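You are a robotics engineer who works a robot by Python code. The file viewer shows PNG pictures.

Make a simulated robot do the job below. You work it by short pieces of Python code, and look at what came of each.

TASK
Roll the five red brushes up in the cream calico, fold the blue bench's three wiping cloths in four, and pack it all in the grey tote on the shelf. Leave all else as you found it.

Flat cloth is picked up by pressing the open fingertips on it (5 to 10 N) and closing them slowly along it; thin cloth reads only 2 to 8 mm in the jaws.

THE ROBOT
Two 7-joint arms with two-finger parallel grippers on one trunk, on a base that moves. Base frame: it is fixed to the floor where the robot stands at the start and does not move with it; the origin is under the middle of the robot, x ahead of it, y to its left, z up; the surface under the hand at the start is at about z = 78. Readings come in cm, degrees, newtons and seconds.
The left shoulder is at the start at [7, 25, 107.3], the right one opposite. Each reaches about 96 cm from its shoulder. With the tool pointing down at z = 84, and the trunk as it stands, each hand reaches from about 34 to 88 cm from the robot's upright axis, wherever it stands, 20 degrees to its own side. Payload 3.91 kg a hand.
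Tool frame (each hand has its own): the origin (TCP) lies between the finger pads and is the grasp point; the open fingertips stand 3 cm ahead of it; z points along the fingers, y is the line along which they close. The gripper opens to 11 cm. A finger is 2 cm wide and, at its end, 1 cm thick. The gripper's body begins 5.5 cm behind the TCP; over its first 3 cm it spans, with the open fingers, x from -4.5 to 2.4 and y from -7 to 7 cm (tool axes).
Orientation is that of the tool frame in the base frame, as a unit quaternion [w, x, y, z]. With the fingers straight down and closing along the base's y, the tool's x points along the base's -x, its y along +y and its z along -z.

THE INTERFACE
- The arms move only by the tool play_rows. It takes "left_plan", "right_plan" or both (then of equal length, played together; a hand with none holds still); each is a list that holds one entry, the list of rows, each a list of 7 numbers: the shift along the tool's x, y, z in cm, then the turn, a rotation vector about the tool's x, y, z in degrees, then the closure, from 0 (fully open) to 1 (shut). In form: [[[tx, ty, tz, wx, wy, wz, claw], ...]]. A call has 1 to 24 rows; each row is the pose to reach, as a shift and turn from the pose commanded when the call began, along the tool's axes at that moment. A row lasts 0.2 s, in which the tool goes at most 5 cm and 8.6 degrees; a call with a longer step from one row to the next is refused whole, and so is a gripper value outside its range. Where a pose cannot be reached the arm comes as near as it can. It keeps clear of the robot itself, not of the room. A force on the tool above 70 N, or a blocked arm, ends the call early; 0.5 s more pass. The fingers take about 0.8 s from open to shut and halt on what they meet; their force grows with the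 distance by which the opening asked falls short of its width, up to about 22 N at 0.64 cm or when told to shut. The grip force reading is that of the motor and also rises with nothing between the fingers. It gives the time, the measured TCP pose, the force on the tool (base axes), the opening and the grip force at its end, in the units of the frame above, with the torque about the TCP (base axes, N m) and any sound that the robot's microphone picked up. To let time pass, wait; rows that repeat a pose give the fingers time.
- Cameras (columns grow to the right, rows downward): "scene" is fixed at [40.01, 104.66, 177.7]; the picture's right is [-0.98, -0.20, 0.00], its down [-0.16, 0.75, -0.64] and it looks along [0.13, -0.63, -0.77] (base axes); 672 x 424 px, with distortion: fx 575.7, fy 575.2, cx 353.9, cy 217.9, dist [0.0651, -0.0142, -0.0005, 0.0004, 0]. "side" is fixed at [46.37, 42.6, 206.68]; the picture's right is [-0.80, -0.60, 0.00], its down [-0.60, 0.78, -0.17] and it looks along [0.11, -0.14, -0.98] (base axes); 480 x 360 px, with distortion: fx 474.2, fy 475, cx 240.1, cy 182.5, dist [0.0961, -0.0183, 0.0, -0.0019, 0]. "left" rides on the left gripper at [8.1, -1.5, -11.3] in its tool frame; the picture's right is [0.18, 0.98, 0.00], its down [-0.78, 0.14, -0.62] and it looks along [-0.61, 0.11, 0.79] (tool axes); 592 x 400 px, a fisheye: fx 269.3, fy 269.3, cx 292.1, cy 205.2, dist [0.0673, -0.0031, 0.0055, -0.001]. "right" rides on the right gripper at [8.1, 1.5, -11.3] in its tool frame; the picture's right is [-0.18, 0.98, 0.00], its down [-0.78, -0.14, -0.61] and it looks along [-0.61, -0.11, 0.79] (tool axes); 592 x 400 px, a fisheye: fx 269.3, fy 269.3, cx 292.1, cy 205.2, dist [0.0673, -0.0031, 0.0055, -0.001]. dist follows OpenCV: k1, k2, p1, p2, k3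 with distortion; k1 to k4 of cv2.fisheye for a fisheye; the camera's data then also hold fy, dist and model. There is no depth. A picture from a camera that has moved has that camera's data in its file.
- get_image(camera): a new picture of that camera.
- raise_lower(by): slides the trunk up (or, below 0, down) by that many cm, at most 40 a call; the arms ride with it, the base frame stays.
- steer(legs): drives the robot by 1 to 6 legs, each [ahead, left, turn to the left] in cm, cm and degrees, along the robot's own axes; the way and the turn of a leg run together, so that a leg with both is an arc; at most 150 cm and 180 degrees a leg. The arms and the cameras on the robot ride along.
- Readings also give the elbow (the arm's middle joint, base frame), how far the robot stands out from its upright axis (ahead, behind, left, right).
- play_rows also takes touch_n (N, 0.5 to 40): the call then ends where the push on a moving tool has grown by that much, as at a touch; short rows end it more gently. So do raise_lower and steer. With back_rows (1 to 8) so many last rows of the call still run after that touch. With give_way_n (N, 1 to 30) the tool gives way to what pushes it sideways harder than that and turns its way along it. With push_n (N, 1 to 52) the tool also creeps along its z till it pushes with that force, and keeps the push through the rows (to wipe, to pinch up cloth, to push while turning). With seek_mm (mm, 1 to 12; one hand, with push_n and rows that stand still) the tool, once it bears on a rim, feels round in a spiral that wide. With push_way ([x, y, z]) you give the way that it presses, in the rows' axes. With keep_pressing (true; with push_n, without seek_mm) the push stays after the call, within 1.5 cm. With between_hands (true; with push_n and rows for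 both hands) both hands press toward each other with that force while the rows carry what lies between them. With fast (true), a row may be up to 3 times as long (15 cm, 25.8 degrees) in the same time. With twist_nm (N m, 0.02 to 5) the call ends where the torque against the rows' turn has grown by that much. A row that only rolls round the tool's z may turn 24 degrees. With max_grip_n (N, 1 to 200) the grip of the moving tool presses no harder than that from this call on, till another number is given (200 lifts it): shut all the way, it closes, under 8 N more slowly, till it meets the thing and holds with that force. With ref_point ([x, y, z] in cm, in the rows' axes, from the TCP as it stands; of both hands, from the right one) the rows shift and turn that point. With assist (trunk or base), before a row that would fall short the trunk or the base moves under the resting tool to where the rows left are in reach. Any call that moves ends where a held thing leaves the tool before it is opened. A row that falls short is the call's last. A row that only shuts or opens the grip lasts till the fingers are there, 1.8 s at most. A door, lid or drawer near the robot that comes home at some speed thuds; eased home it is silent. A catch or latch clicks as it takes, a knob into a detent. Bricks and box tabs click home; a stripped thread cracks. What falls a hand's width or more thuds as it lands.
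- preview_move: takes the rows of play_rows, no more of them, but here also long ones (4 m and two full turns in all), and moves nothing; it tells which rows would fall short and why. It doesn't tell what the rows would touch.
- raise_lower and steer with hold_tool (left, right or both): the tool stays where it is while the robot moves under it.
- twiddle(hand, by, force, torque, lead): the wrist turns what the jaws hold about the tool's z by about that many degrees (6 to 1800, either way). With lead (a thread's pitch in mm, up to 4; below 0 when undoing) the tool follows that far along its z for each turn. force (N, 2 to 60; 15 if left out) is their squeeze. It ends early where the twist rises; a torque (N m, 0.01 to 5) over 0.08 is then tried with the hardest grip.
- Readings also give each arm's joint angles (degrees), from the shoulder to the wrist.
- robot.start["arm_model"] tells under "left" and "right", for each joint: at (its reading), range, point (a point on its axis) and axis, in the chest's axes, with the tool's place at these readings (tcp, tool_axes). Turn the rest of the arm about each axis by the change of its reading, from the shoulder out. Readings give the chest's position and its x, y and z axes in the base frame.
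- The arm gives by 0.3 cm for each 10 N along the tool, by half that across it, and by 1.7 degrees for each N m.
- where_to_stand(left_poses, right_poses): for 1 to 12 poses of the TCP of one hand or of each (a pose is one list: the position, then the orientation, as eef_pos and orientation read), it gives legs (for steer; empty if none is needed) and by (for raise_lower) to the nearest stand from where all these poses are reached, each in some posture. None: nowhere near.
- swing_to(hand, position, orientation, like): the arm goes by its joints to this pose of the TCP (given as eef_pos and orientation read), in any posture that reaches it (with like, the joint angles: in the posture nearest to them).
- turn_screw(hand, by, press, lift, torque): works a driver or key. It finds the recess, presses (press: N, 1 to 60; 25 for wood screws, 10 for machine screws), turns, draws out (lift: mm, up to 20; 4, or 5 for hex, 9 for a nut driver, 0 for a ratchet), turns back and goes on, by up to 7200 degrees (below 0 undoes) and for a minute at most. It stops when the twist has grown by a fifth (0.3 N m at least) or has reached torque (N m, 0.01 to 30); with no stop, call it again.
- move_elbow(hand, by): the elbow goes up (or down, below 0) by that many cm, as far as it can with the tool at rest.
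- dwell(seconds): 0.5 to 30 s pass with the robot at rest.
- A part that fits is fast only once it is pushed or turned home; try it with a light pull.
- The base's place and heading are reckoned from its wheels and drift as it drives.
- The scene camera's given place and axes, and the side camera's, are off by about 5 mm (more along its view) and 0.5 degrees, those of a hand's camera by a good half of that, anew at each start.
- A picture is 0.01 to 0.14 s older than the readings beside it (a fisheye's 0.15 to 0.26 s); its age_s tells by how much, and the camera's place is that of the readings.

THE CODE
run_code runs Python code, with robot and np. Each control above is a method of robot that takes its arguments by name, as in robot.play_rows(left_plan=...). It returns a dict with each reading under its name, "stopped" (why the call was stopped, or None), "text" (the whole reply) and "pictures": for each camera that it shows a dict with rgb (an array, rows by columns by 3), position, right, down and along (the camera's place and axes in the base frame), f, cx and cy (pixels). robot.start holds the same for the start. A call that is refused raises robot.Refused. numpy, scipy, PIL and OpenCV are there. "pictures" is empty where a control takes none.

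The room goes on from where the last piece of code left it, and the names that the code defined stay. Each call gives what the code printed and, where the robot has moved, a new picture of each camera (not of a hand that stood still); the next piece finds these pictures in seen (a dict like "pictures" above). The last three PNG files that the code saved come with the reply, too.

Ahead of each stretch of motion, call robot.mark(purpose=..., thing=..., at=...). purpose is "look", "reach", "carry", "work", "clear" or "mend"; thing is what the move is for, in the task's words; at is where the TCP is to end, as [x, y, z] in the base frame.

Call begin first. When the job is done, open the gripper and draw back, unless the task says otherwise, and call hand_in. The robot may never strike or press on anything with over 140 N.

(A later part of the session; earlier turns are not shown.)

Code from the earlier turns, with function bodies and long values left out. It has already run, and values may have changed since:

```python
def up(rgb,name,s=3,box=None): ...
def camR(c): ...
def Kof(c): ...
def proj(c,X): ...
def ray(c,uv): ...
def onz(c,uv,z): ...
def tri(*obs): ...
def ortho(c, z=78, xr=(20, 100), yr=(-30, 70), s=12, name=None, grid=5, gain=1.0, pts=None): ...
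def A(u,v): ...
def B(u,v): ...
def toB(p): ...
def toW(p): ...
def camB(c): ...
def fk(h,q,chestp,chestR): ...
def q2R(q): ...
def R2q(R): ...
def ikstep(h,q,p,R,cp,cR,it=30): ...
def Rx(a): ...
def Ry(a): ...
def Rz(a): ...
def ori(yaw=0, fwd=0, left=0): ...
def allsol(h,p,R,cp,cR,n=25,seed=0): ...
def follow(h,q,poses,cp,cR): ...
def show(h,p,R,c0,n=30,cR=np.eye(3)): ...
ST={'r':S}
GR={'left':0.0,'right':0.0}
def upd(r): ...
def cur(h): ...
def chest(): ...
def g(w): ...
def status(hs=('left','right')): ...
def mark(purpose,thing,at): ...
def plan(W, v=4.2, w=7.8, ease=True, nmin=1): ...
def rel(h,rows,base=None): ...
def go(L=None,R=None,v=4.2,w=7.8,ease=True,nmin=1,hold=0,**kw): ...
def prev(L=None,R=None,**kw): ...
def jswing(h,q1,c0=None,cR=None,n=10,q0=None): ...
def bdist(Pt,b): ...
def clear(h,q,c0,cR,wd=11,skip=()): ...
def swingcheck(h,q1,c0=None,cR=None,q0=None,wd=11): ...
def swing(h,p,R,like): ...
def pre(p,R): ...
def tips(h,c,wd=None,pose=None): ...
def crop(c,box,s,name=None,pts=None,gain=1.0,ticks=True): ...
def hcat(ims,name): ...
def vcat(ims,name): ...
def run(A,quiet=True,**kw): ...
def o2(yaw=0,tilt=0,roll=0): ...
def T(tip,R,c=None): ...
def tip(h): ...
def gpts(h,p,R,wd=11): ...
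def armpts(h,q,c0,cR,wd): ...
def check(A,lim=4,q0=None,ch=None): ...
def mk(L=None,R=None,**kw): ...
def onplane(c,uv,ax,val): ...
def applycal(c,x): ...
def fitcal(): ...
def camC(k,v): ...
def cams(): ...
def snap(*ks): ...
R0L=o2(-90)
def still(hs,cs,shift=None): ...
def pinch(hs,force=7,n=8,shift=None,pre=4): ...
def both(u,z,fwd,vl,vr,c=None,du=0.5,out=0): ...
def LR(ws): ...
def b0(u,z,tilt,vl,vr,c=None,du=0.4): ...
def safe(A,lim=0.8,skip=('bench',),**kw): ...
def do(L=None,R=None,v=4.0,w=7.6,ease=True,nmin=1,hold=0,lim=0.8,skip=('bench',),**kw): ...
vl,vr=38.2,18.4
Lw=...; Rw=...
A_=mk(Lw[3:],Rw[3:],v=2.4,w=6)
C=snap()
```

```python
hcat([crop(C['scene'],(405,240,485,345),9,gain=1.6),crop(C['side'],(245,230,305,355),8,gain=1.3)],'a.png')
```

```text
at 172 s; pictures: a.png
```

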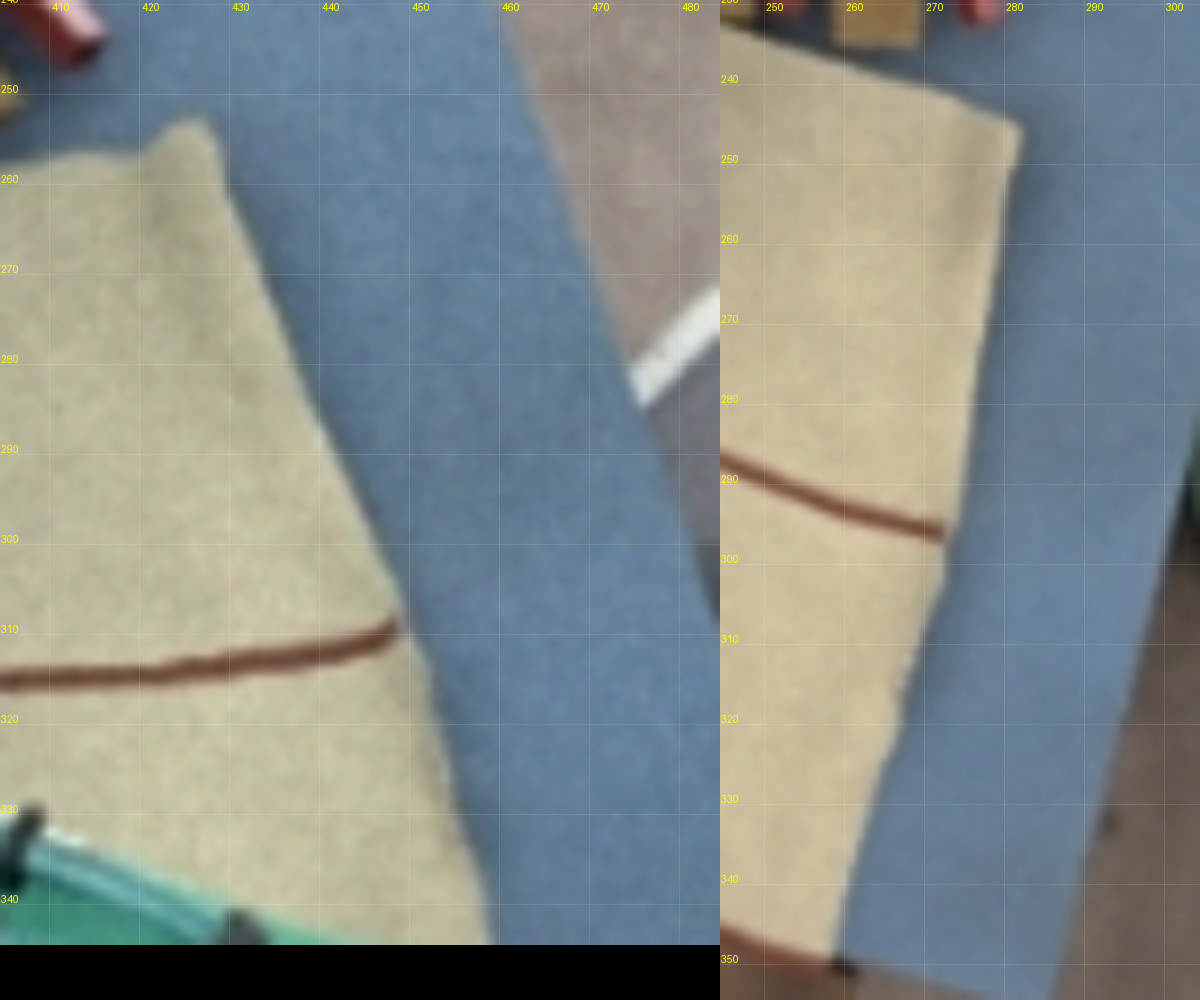

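```python
mark('clear','cream calico',(78,38,86))
do([T((81,38.9,78.9),o2(0,10),g(2.6))],[T((81,17.7,79.1),o2(0,10),g(2.6))],ease=False,nmin=2,hold=1)
Ra=o2(-69.5,18)
Lw=[T((79.5,38.5,82),o2(0,14)),T((73,32,85),o2(-25,18),g(3.8)),T((67,20,85),o2(-55,18)),T((63.3,7.5,83.5),Ra),T((63.0,5.35,81.0),Ra)]
Rw=[T((79,16.5,81),o2(0,22)),T((66,4,84.5),o2(25,28)),T((56,-10,88),o2(60,15)),T((51,-20,90),o2(95,8)),T((50,-22,90),o2(108,8))]
mark('mend','red brushes',T((63.0,5.35,78.5),Ra)[0])
do(Lw,Rw); status()
C=snap()
ortho(C['left'],z=79.15,xr=(46,72),yr=(-12,20),s=32,gain=1.6,grid=2,name='a.png')
ortho(C['side'],z=78.2,xr=(38,88),yr=(4,48),s=18,gain=1.4,grid=2,name='b.png')
```

```text
OK rows 3 arm-arm 9.3 {('right', 'shelf'): (2.9, 2, 34)} [] [] {'left': [88, 35, -96, 70, 85, -74, 36], 'right': [82, -4, -86, 45, 74, -82, 49]}
OK rows 19 arm-arm 10.2 {('left', 'shelf'): (2.9, 16, 30), ('right', 'shelf'): (1.5, 3, 30)} [] [] {'left': [88, 18, -95, 95, 84, -67, 9], 'right': [93, 74, -86, 122, 101, -91, -59]}
left p [62.64  6.23 83.92] z [ 0.11 -0.29 -0.95] x [-0.33  0.89 -0.31] w 3.86 gf 0.1 F [ 0.3 -0.1 -0.3] q [ 88  18 -95  96  85 -67   8] elb [ 50.  47. 106.]
right p [ 49.86 -22.29  92.82] z [-0.04  0.14 -0.99] x [ 0.3  -0.94 -0.14] w 2.56 gf 0.1 F [ 0.1 -0.4  0.5] q [ 92  74 -85 123 101 -91 -58] elb [ 25. -51. 108.]
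t 177.6 stopped None chest [  5.2  11.6 107.4]
at 178 s; pictures: scene, right, left, side, a.png, b.png
```

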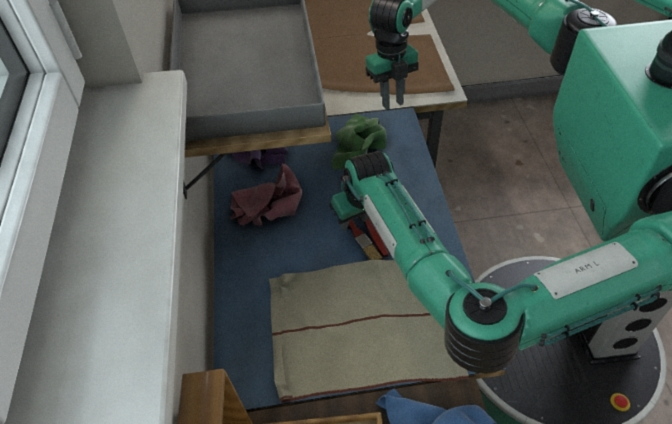

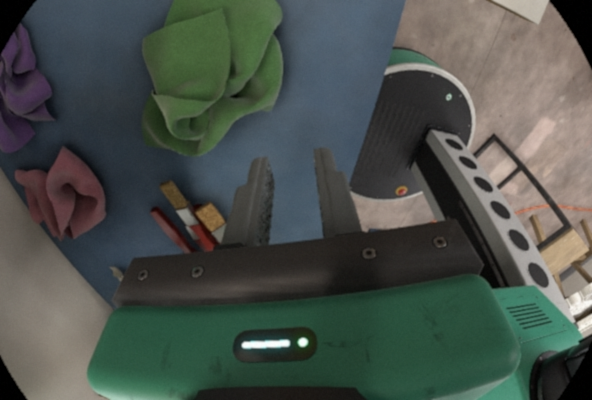

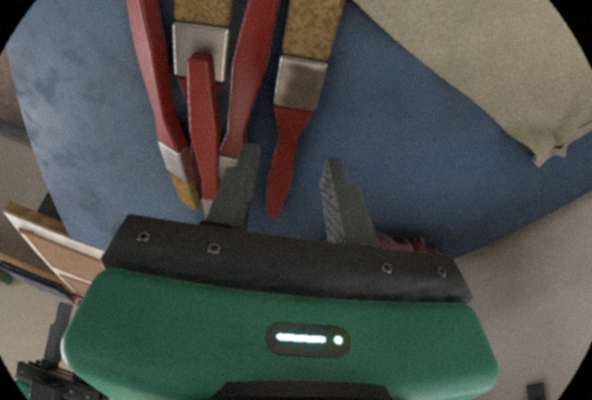

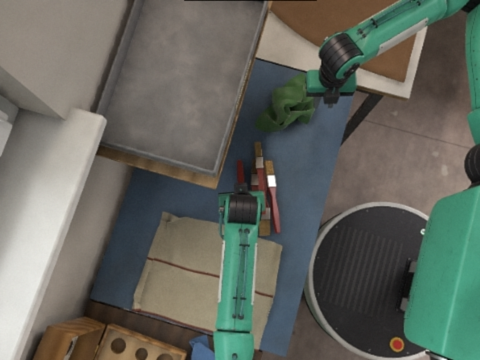

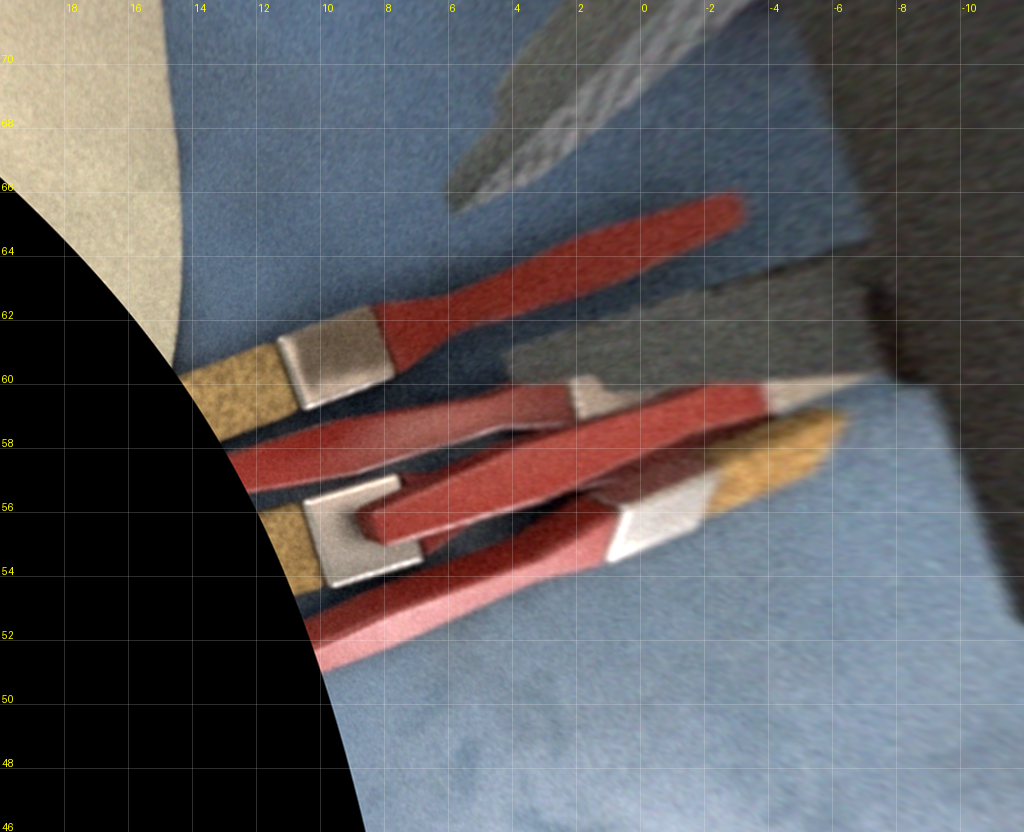

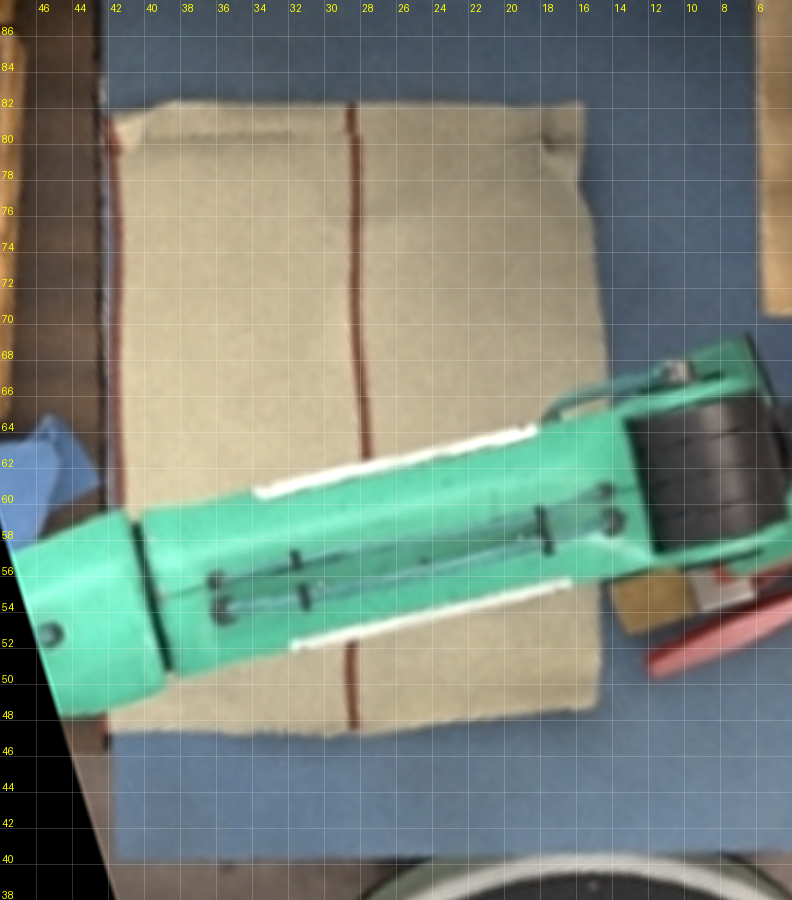

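```python
Ra=o2(-70,18)
go([T((62.5,5.5,79.9),Ra,g(3.2)),T((62.5,5.5,78.5),Ra)],v=0.9,touch_n=3.5); print(tip('left'))
go([(None,None,1.0)],ease=False,hold=2,max_grip_n=14); status(['left'])
RP=o2(-90,18)
mark('carry','red brushes',T((69.5,28.2,78.6),RP)[0])
do([T((62.8,6.2,81.8),Ra),T((66,17,83),o2(-80,18)),T((69.3,27.2,81.8),RP),T((69.5,28.2,79.4),RP)])
go([T((69.5,28.2,78.2),RP)],v=0.5,touch_n=2,ease=False); print(tip('left'))
mark('clear','red brushes',(68,28,85))
go([(None,None,g(3.3))],ease=False,hold=1)
Re=o2(-67,18)
mark('mend','red brushes',T((54.3,3.0,78.5),Re)[0])
do([T((69.4,28.2,81.8),RP),T((62,17,84),o2(-80,18),g(3.6)),T((55,5,83.5),Re),T((54.2,3.0,81.6),Re)]); status(['left'])
C=snap('left','side','scene','right')
ortho(C['left'],z=79.4,xr=(46,68),yr=(-12,18),s=36,gain=1.6,grid=2,name='a.png')
```

```text
>> stopped in row 4 (left hand): the force on the tool changed by as much as was asked; the commanded pose now lies on the row's line, as far along as the tool got
[62.54  5.59 79.07]
  >> stopped in row 2 (left hand): the held thing left the tool; the commanded pose is now the measured one
left p [62.2   6.38 82.01] z [ 0.11 -0.3  -0.95] x [-0.33  0.89 -0.32] w 0.0 gf 9.0 F [ 0.5 -0.8  1.6] q [ 86  19 -96  96  82 -65   9] elb [ 50.  48. 105.]
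t 181.1 stopped stopped in row 2 (left hand): the held thing left the tool; the commanded pose is now the measured one chest [  5.2  11.6 107.5]
OK rows 8 arm-arm 25.7 {} [] [] {'left': [84, 41, -92, 88, 98, -71, -45]}
[69.53 28.22 78.15]
OK rows 11 arm-arm 21.9 {} [] [] {'left': [88, 17, -95, 108, 78, -69, 27]}
left p [53.85  3.78 84.45] z [ 0.12 -0.28 -0.95] x [-0.37  0.88 -0.31] w 3.59 gf 0.0 F [-0.2  0.5  0.1] q [ 88  17 -96 109  78 -69  27] elb [ 51.  46. 106.]
t 187.9 stopped None chest [  5.2  11.6 107.5]
at 188 s; pictures: scene, left, side, a.png
```

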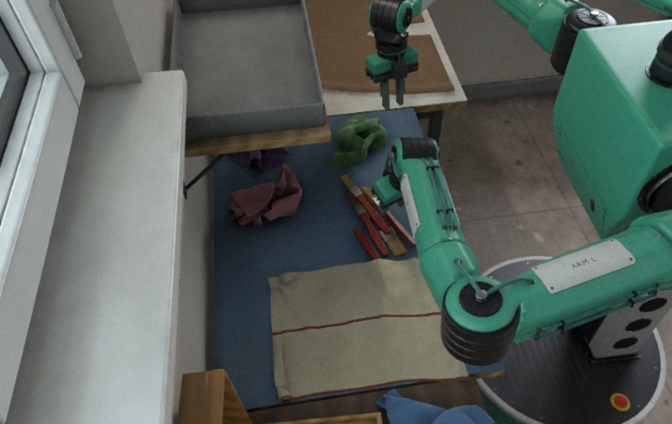

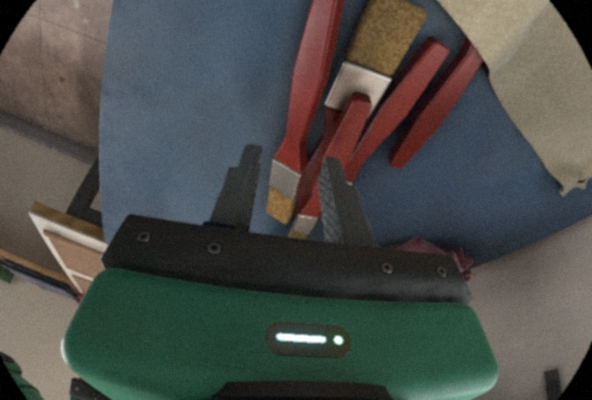

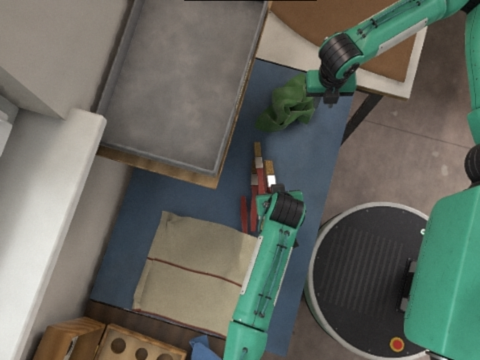

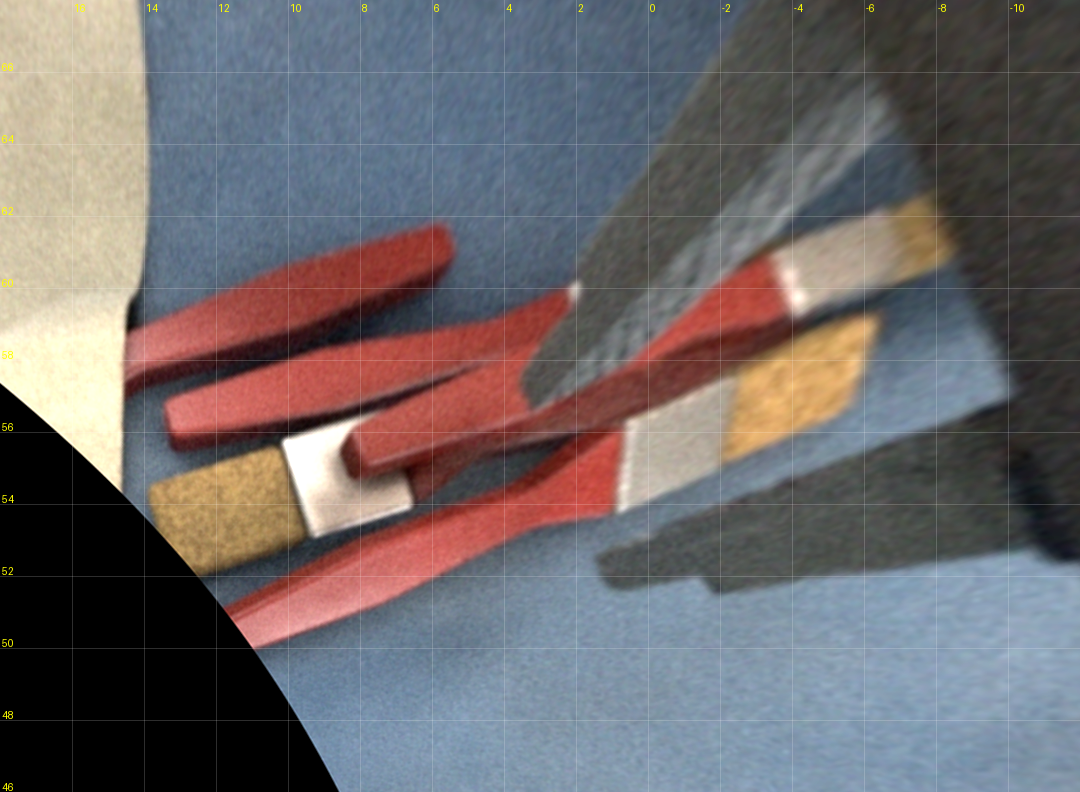

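```python
Rd=o2(-69.5,0)
mark('mend','red brushes',(56.05,6.3,82.3))
do([T((56.0,6.3,81.0),Rd,g(2.9))],v=2)
C=snap('left')
ortho(C['left'],z=80.3,xr=(48,66),yr=(-8,16),s=40,gain=1.6,grid=2,name='a.png',pts=[(56,6.3)])
```

```text
OK rows 4 arm-arm 20.6 {} [] [] {'left': [92, 12, -98, 98, 90, -82, 17]}
at 189 s; pictures: scene, left, side, a.png
```

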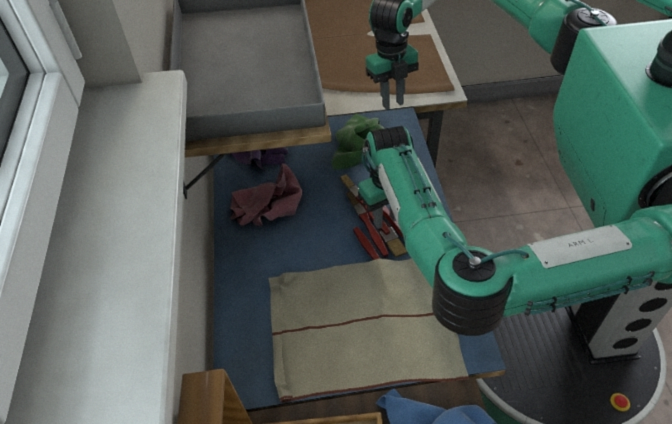

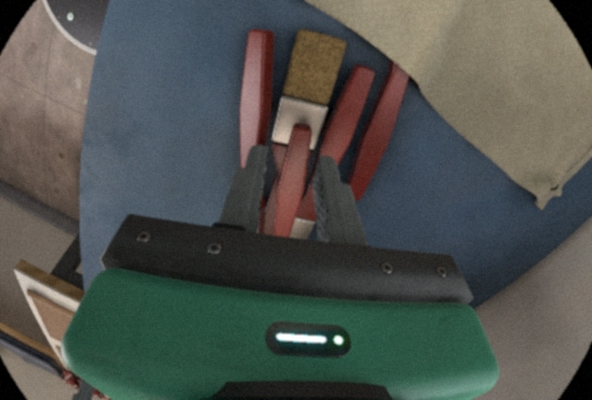

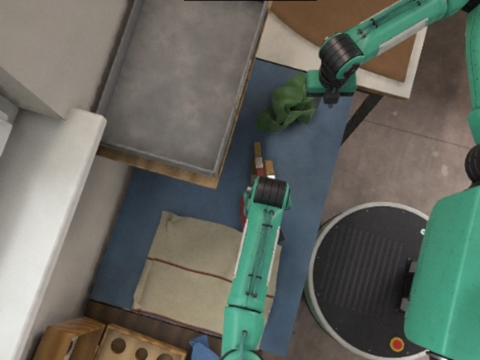

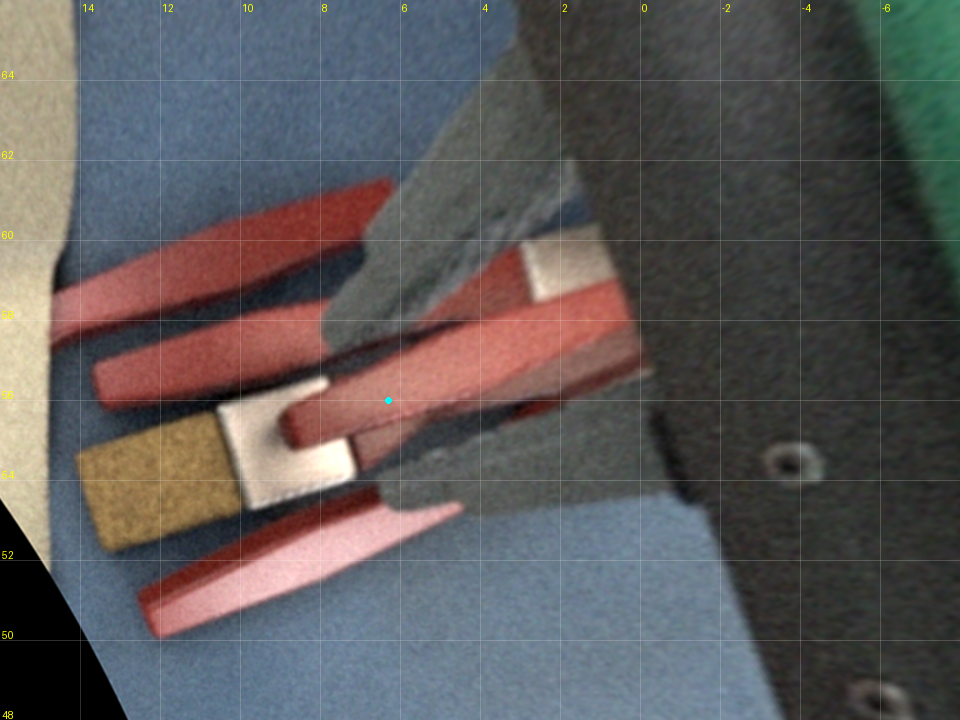

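```python
def grab(h,tp,R,wopen,zok,force=14,v=0.6,tn=3):
    W=[T(tp,R,g(wopen))]
    go(W if h=='left' else None,W if h=='right' else None,v=v,touch_n=tn,ease=False)
    t=tip(h); print('tip',t.round(2))
    if t[2]>zok: print('too shallow, not closing'); return False
    W=[(None,None,1.0)]
    r=go(W if h=='left' else None,W if h=='right' else None,ease=False,hold=2,max_grip_n=force); status([h])
    return ST['r'][h+'_gripper_width']>1.0 and not r['stopped']
ok=grab('left',(56.2,6.25,79.2),Rd,2.5,79.55,force=12)
if ok:
    mark('carry','red brushes',(69.9,35.0,81.2))
    r=do([T((56.3,7,82),Rd),T((62,19,83.5),o2(-80)),T((69.5,33.5,81.8),R0L),T((69.9,35.0,79.3),R0L)],v=3.5); status(['left'])
    C=snap('side','scene')
    ortho(C['side'],z=79.8,xr=(46,84),yr=(-12,46),s=20,gain=1.4,grid=2,name='b.png')
```

```text
>> stopped in row 4 (left hand): the force on the tool changed by as much as was asked; the commanded pose now lies on the row's line, as far along as the tool got
tip [56.18  6.18 79.74]
too shallow, not closing
at 191 s; pictures: scene, left, side
```

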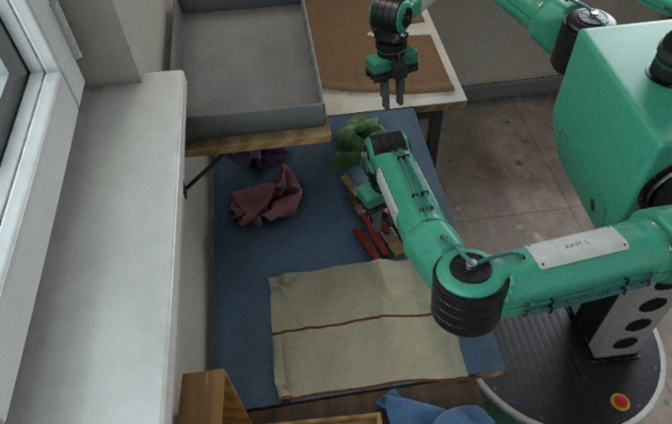

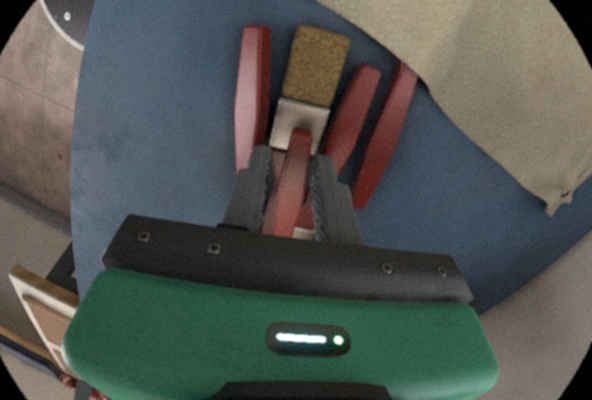

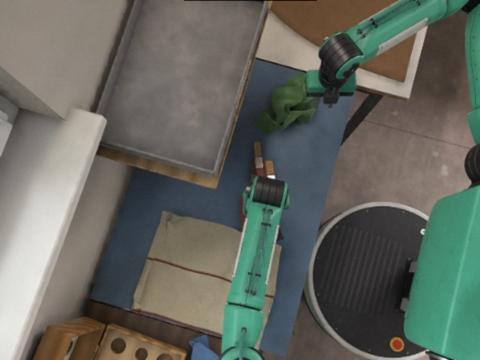

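```python
cs={'left':[(GR['left'],0)]*1+[(g(w),0) for w in(3.4,4.3,5.2,6.0)]+[(g(6.0),0)]}
run(still(['left'],cs),push_n=2.5,max_grip_n=200); status(['left']); print(tip('left'))
C=snap('left')
ortho(C['left'],z=79.3,xr=(46,66),yr=(-6,18),s=40,gain=1.6,grid=2,name='a.png')
```

```text
left p [56.18  6.2  82.28] z [-0.  0. -1.] x [-0.35  0.94  0.  ] w 5.98 gf 0.0 F [ 0.2 -0.2  0.2] q [  91   11 -100   98   89  -80   17] elb [ 51.  43. 108.]
t 192.5 stopped None chest [  5.2  11.6 107.5]
[56.17  6.2  79.28]
at 193 s; pictures: scene, left, side, a.png
```

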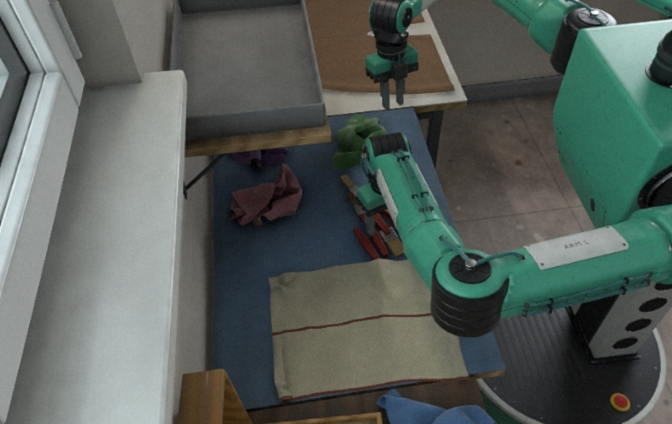

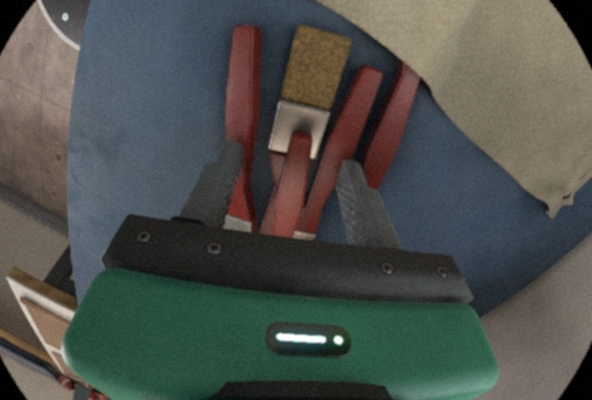

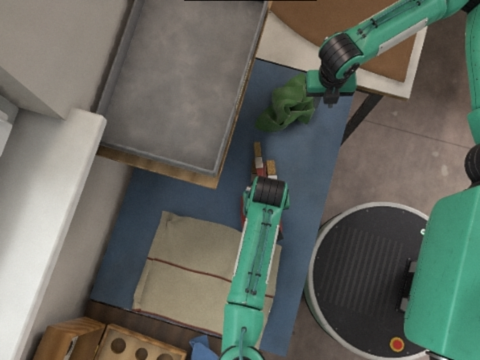

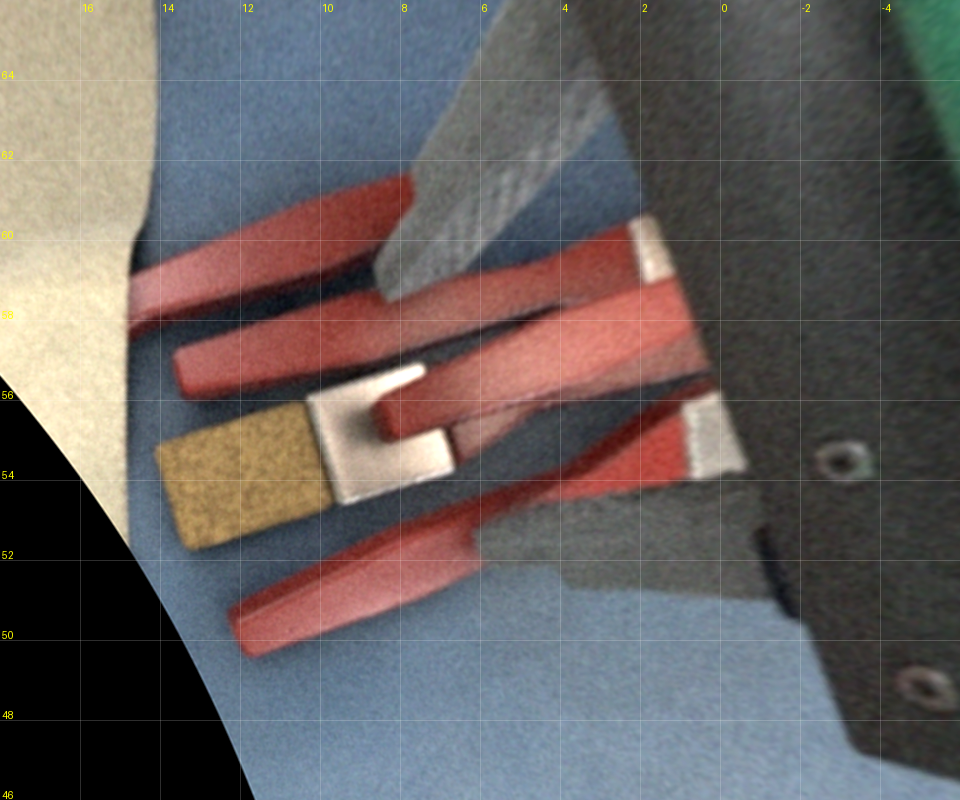

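```python
ok=grab('left',(57.3,3.4,79.33),Rd,2.9,79.55,force=12,v=1.2)
if ok:
    mark('carry','red brushes',(69.9,32.2,81.2))
    r=do([T((57.4,4.2,82),Rd),T((62,17,83.5),o2(-80)),T((69.5,30.8,81.8),R0L),T((69.9,32.2,79.3),R0L)],v=3.5); status(['left'])
    C=snap('side','left')
    ortho(C['side'],z=79.8,xr=(46,84),yr=(-12,46),s=20,gain=1.4,grid=2,name='b.png')
    ortho(C['left'],z=80.2,xr=(60,84),yr=(20,44),s=30,gain=1.4,grid=2,name='a.png')
```

```text
tip [57.32  3.41 79.38]
left p [57.33  3.43 82.39] z [ 0.  0. -1.] x [-0.35  0.94  0.  ] w 1.83 gf 10.6 F [-0.1  0.1  0.2] q [ 90   7 -99  92  90 -81  16] elb [ 52.  40. 107.]
t 195.5 stopped None chest [  5.2  11.5 107.5]
OK rows 12 arm-arm 18.4 {('left', 'shelf'): (2.6, 3, 30)} [] [] {'left': [90, 37, -100, 87, 91, -80, -40]}
left p [69.9  32.23 82.2 ] z [-0. -0. -1.] x [-0.  1. -0.] w 1.83 gf 10.2 F [-0.2 -0.2 -0.4] q [  90   37 -100   88   91  -80  -39] elb [ 45.  59. 108.]
t 198.5 stopped None chest [  5.2  11.7 107.6]
at 199 s; pictures: scene, left, side, b.png, a.png
```

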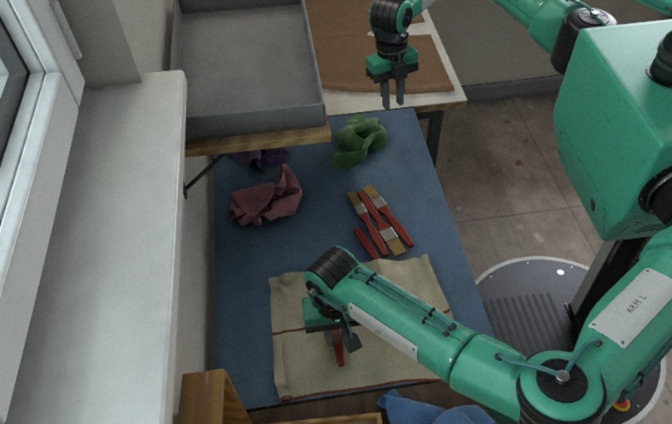

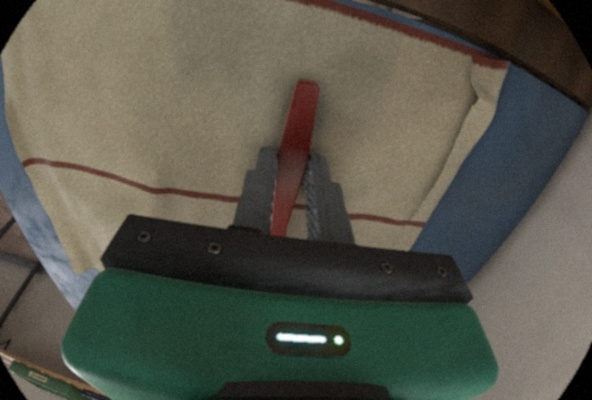

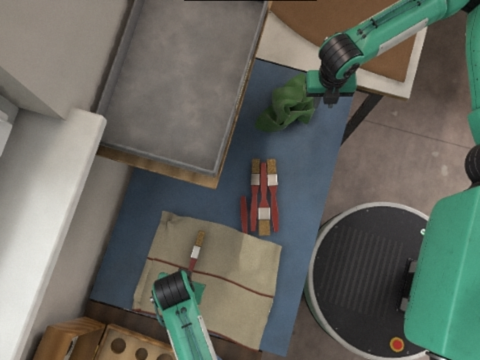

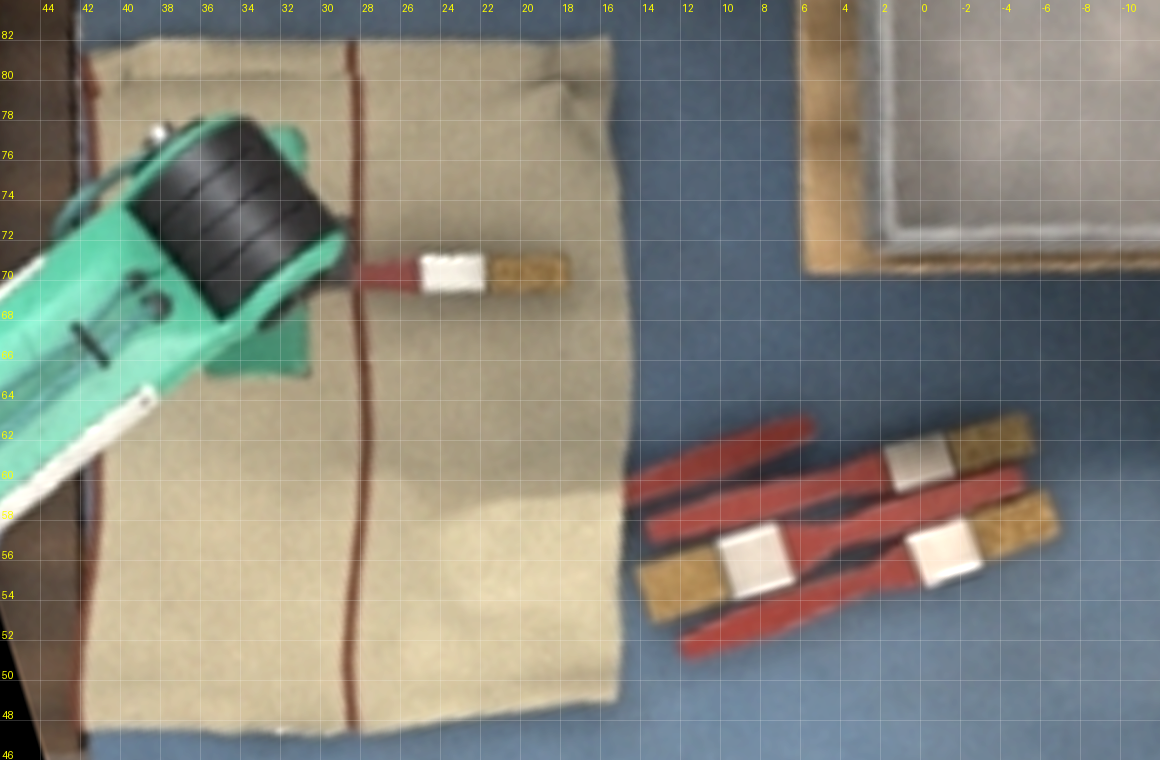

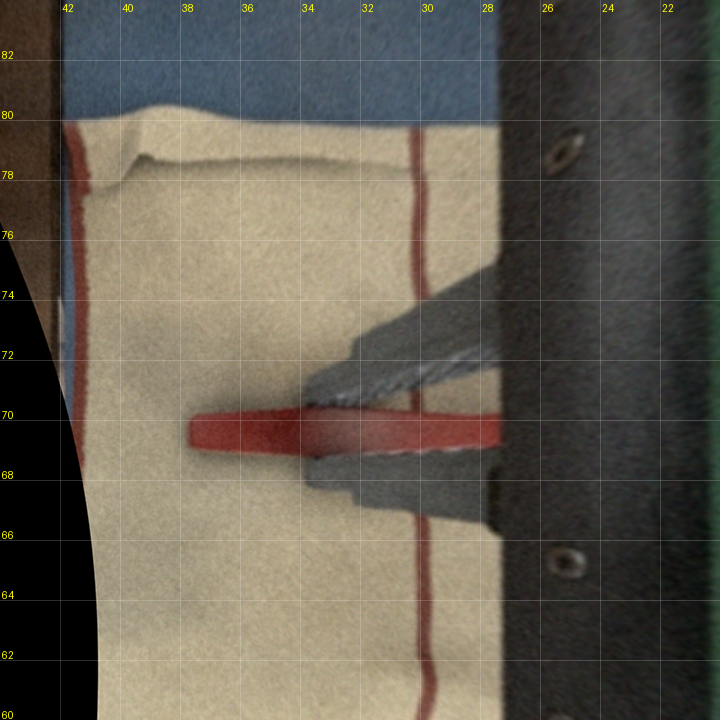

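```python
go([T((69.9,32.8,77.9),R0L)],v=0.5,touch_n=2,ease=False); print(tip('left'))
mark('clear','red brushes',(69,31,85))
go([(None,None,g(2.9))],ease=False,hold=1)
Re=o2(-67.5,0)
mark('mend','red brushes',(52.7,3.65,81.2))
do([T((69.7,32.5,81.3),R0L),T((61,18,83.5),o2(-80),g(3.4)),T((53.2,5,82),Re),T((52.7,3.65,80.2),Re)]); status(['left'])
C=snap('left')
ortho(C['left'],z=79.15,xr=(46,66),yr=(-6,18),s=40,gain=1.6,grid=2,name='a.png',pts=[(54.75,4.5)])
```

```text
>> stopped in row 3 (left hand): the force on the tool changed by as much as was asked; the commanded pose now lies on the row's line, as far along as the tool got
[69.91 32.67 78.29]
OK rows 11 arm-arm 17.3 {} [] [] {'left': [91, 8, -99, 100, 89, -81, 24]}
left p [52.58  3.62 83.05] z [ 0.  0. -1.] x [-0.38  0.92  0.  ] w 3.21 gf 0.1 F [-0.1 -0.7  0. ] q [ 91   8 -99 100  89 -81  25] elb [ 52.  40. 108.]
t 203.6 stopped None chest [  5.1  11.6 107.6]
at 204 s; pictures: scene, left, side, a.png
```

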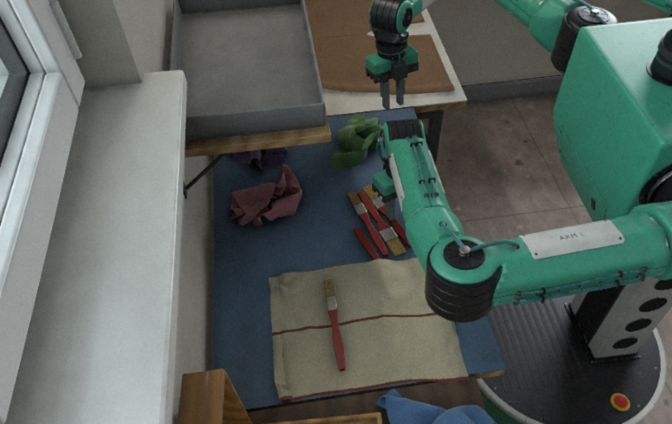

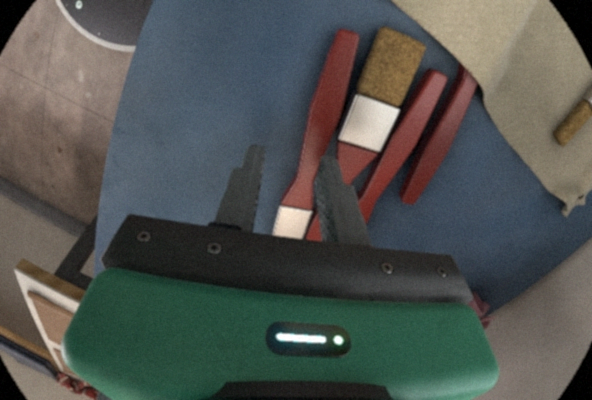

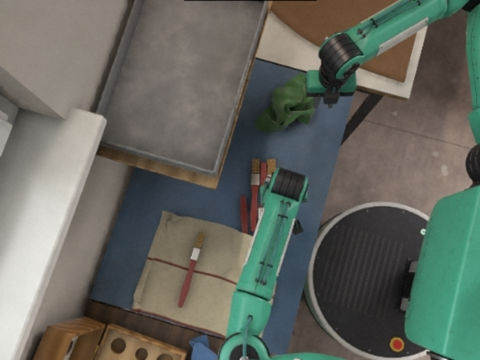

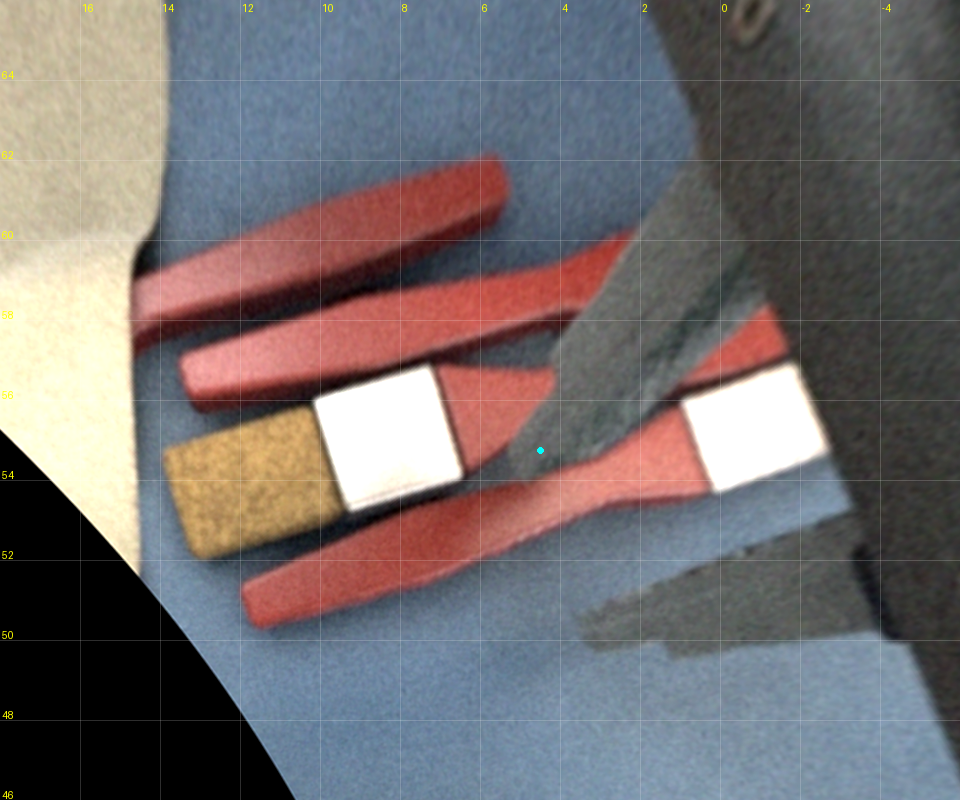

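```python
n=np.array([0.924,0.383,0])
go([T((52.7,3.65,78.2),Re)],v=0.5,touch_n=2.5,ease=False); print(tip('left'))
if tip('left')[2]>78.45:
    cs={'left':[(GR['left'],s) for s in(0,.25,.5,.75,1,1,1)]}
    run(still(['left'],cs,{'left':-1.2*n}),push_n=4); print(tip('left'))
C=snap('left')
ortho(C['left'],z=79.15,xr=(46,66),yr=(-6,18),s=40,gain=1.6,grid=2,name='a.png')
```

```text
>> stopped in row 4 (left hand): the force on the tool changed by as much as was asked; the commanded pose now lies on the row's line, as far along as the tool got
[52.7   3.69 78.84]
[51.69  3.27 78.83]
at 207 s; pictures: scene, left, side, a.png
```

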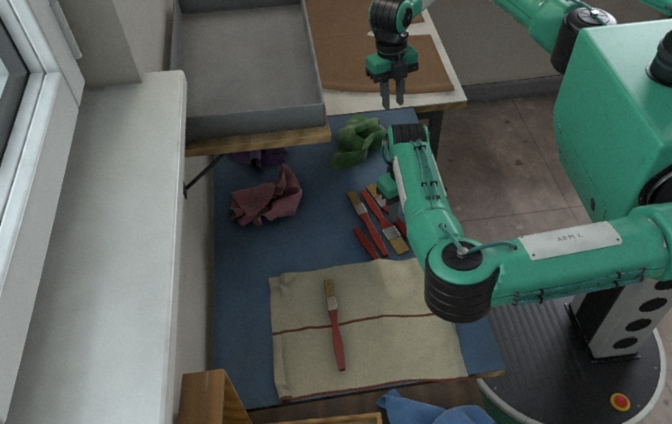

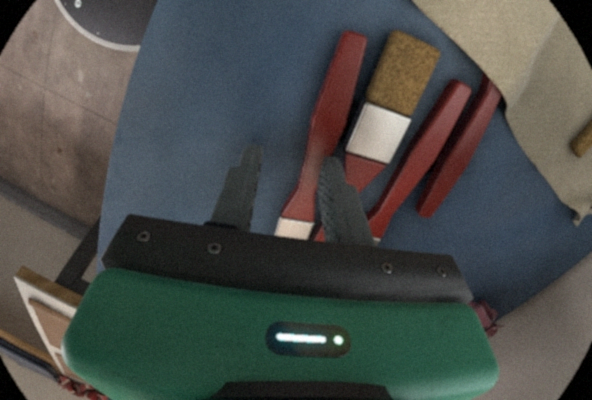

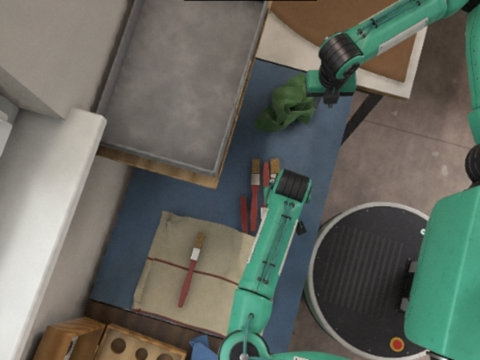

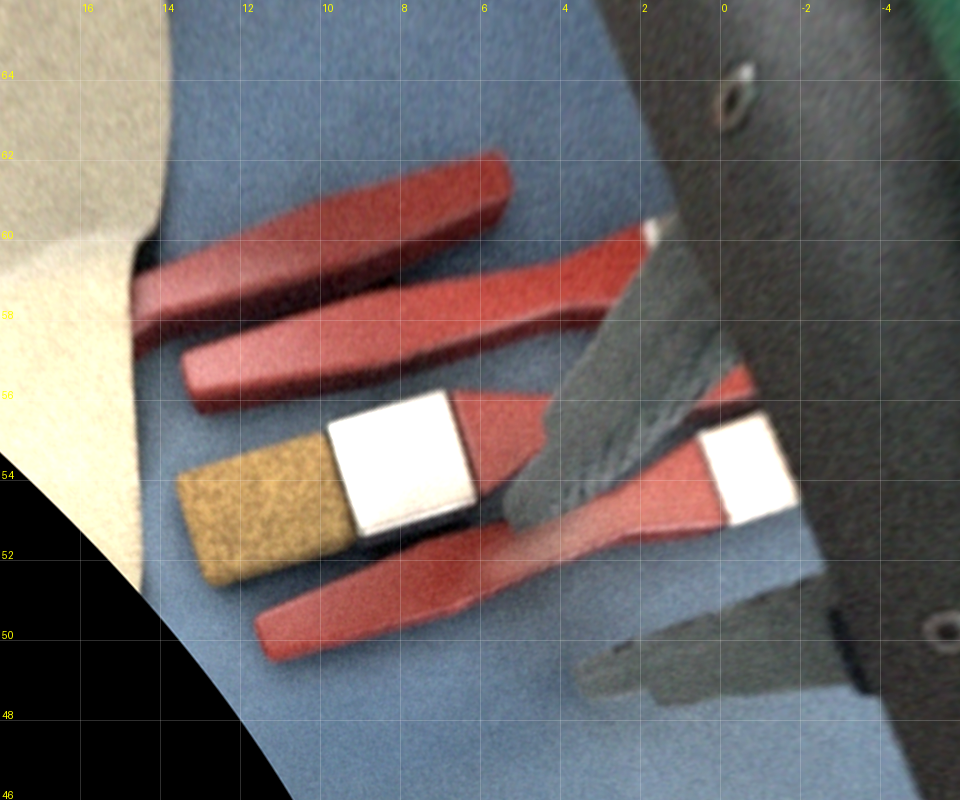

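```python
cs={'left':[(GR['left'],s) for s in(.3,.65,1,1)]}
run(still(['left'],cs,{'left':-1.7*n}),push_n=3.5); print(tip('left'))
Rb=o2(-75,0)
do([T((50.5,2.7,81),Re),T((57,3,81.5),Rb,g(3.0)),T((59.15,2.9,80.2),Rb)],v=3)
C=snap('left')
ortho(C['left'],z=79.15,xr=(46,66),yr=(-6,18),s=40,gain=1.6,grid=2,name='a.png',pts=[(59.15,2.9)])
```

```text
[50.11  2.57 78.83]
OK rows 5 arm-arm 16.2 {} [] [] {'left': [90, 7, -98, 88, 90, -82, 7]}
at 209 s; pictures: scene, left, side, a.png
```

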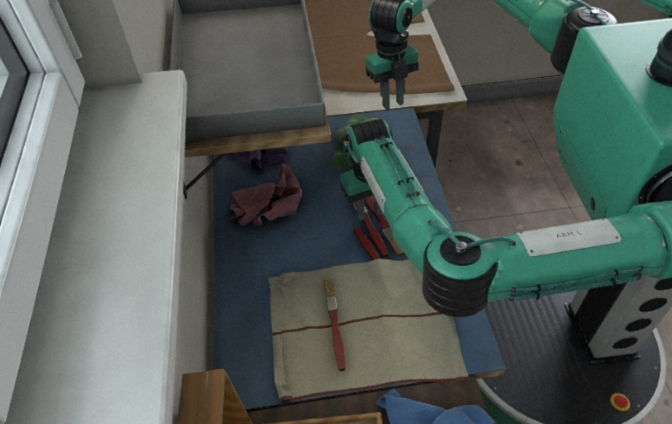

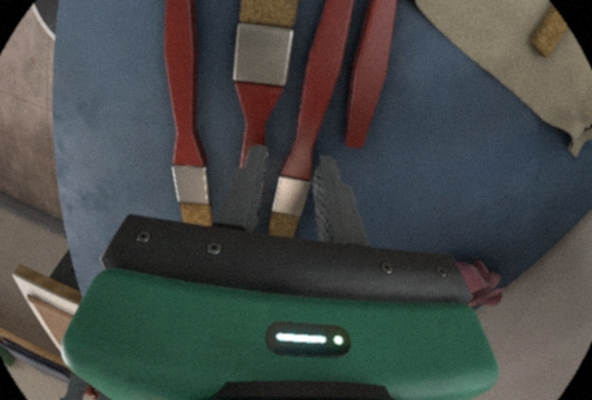

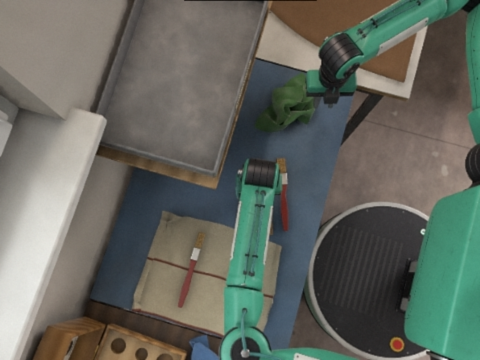

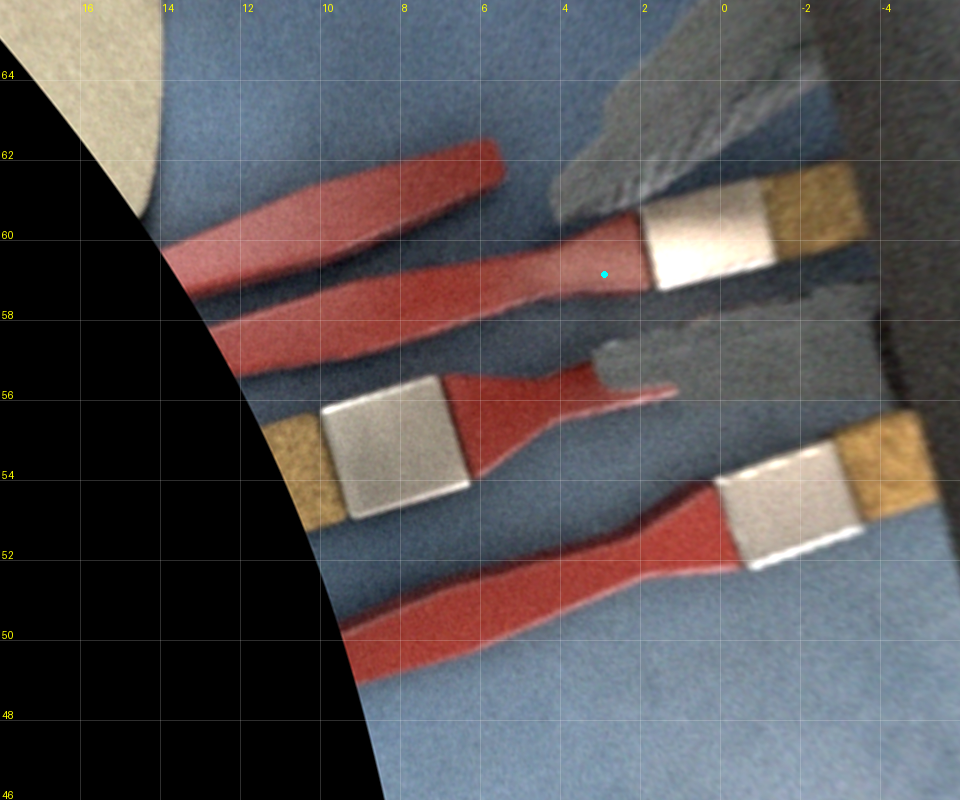

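```python
Rb=o2(-75.5,0)
go([T((59.5,2.9,79.6),Rb,g(2.45))],v=0.6,ease=False,hold=1)
ok=grab('left',(59.5,2.9,78.2),Rb,2.45,78.45,force=12,v=0.5,tn=4)
if ok:
    mark('carry','red brushes',(67.65,27.0,82.2))
    r=do([T((59.6,3.5,81.5),Rb),T((63,14,83.3),o2(-82)),T((67.4,25.8,82.2),R0L),T((67.65,27.0,80.2),R0L)],v=3.5); status(['left'])
    C=snap('side','left')
    ortho(C['side'],z=79.8,xr=(46,84),yr=(-12,46),s=20,gain=1.4,grid=2,name='b.png')
    ortho(C['left'],z=79.3,xr=(58,80),yr=(18,42),s=30,gain=1.4,grid=2,name='a.png')
```

```text
>> stopped in row 3 (left hand): the force on the tool changed by as much as was asked; the commanded pose now lies on the row's line, as far along as the tool got
tip [59.47  2.84 78.85]
too shallow, not closing
at 211 s; pictures: scene, left, side
```

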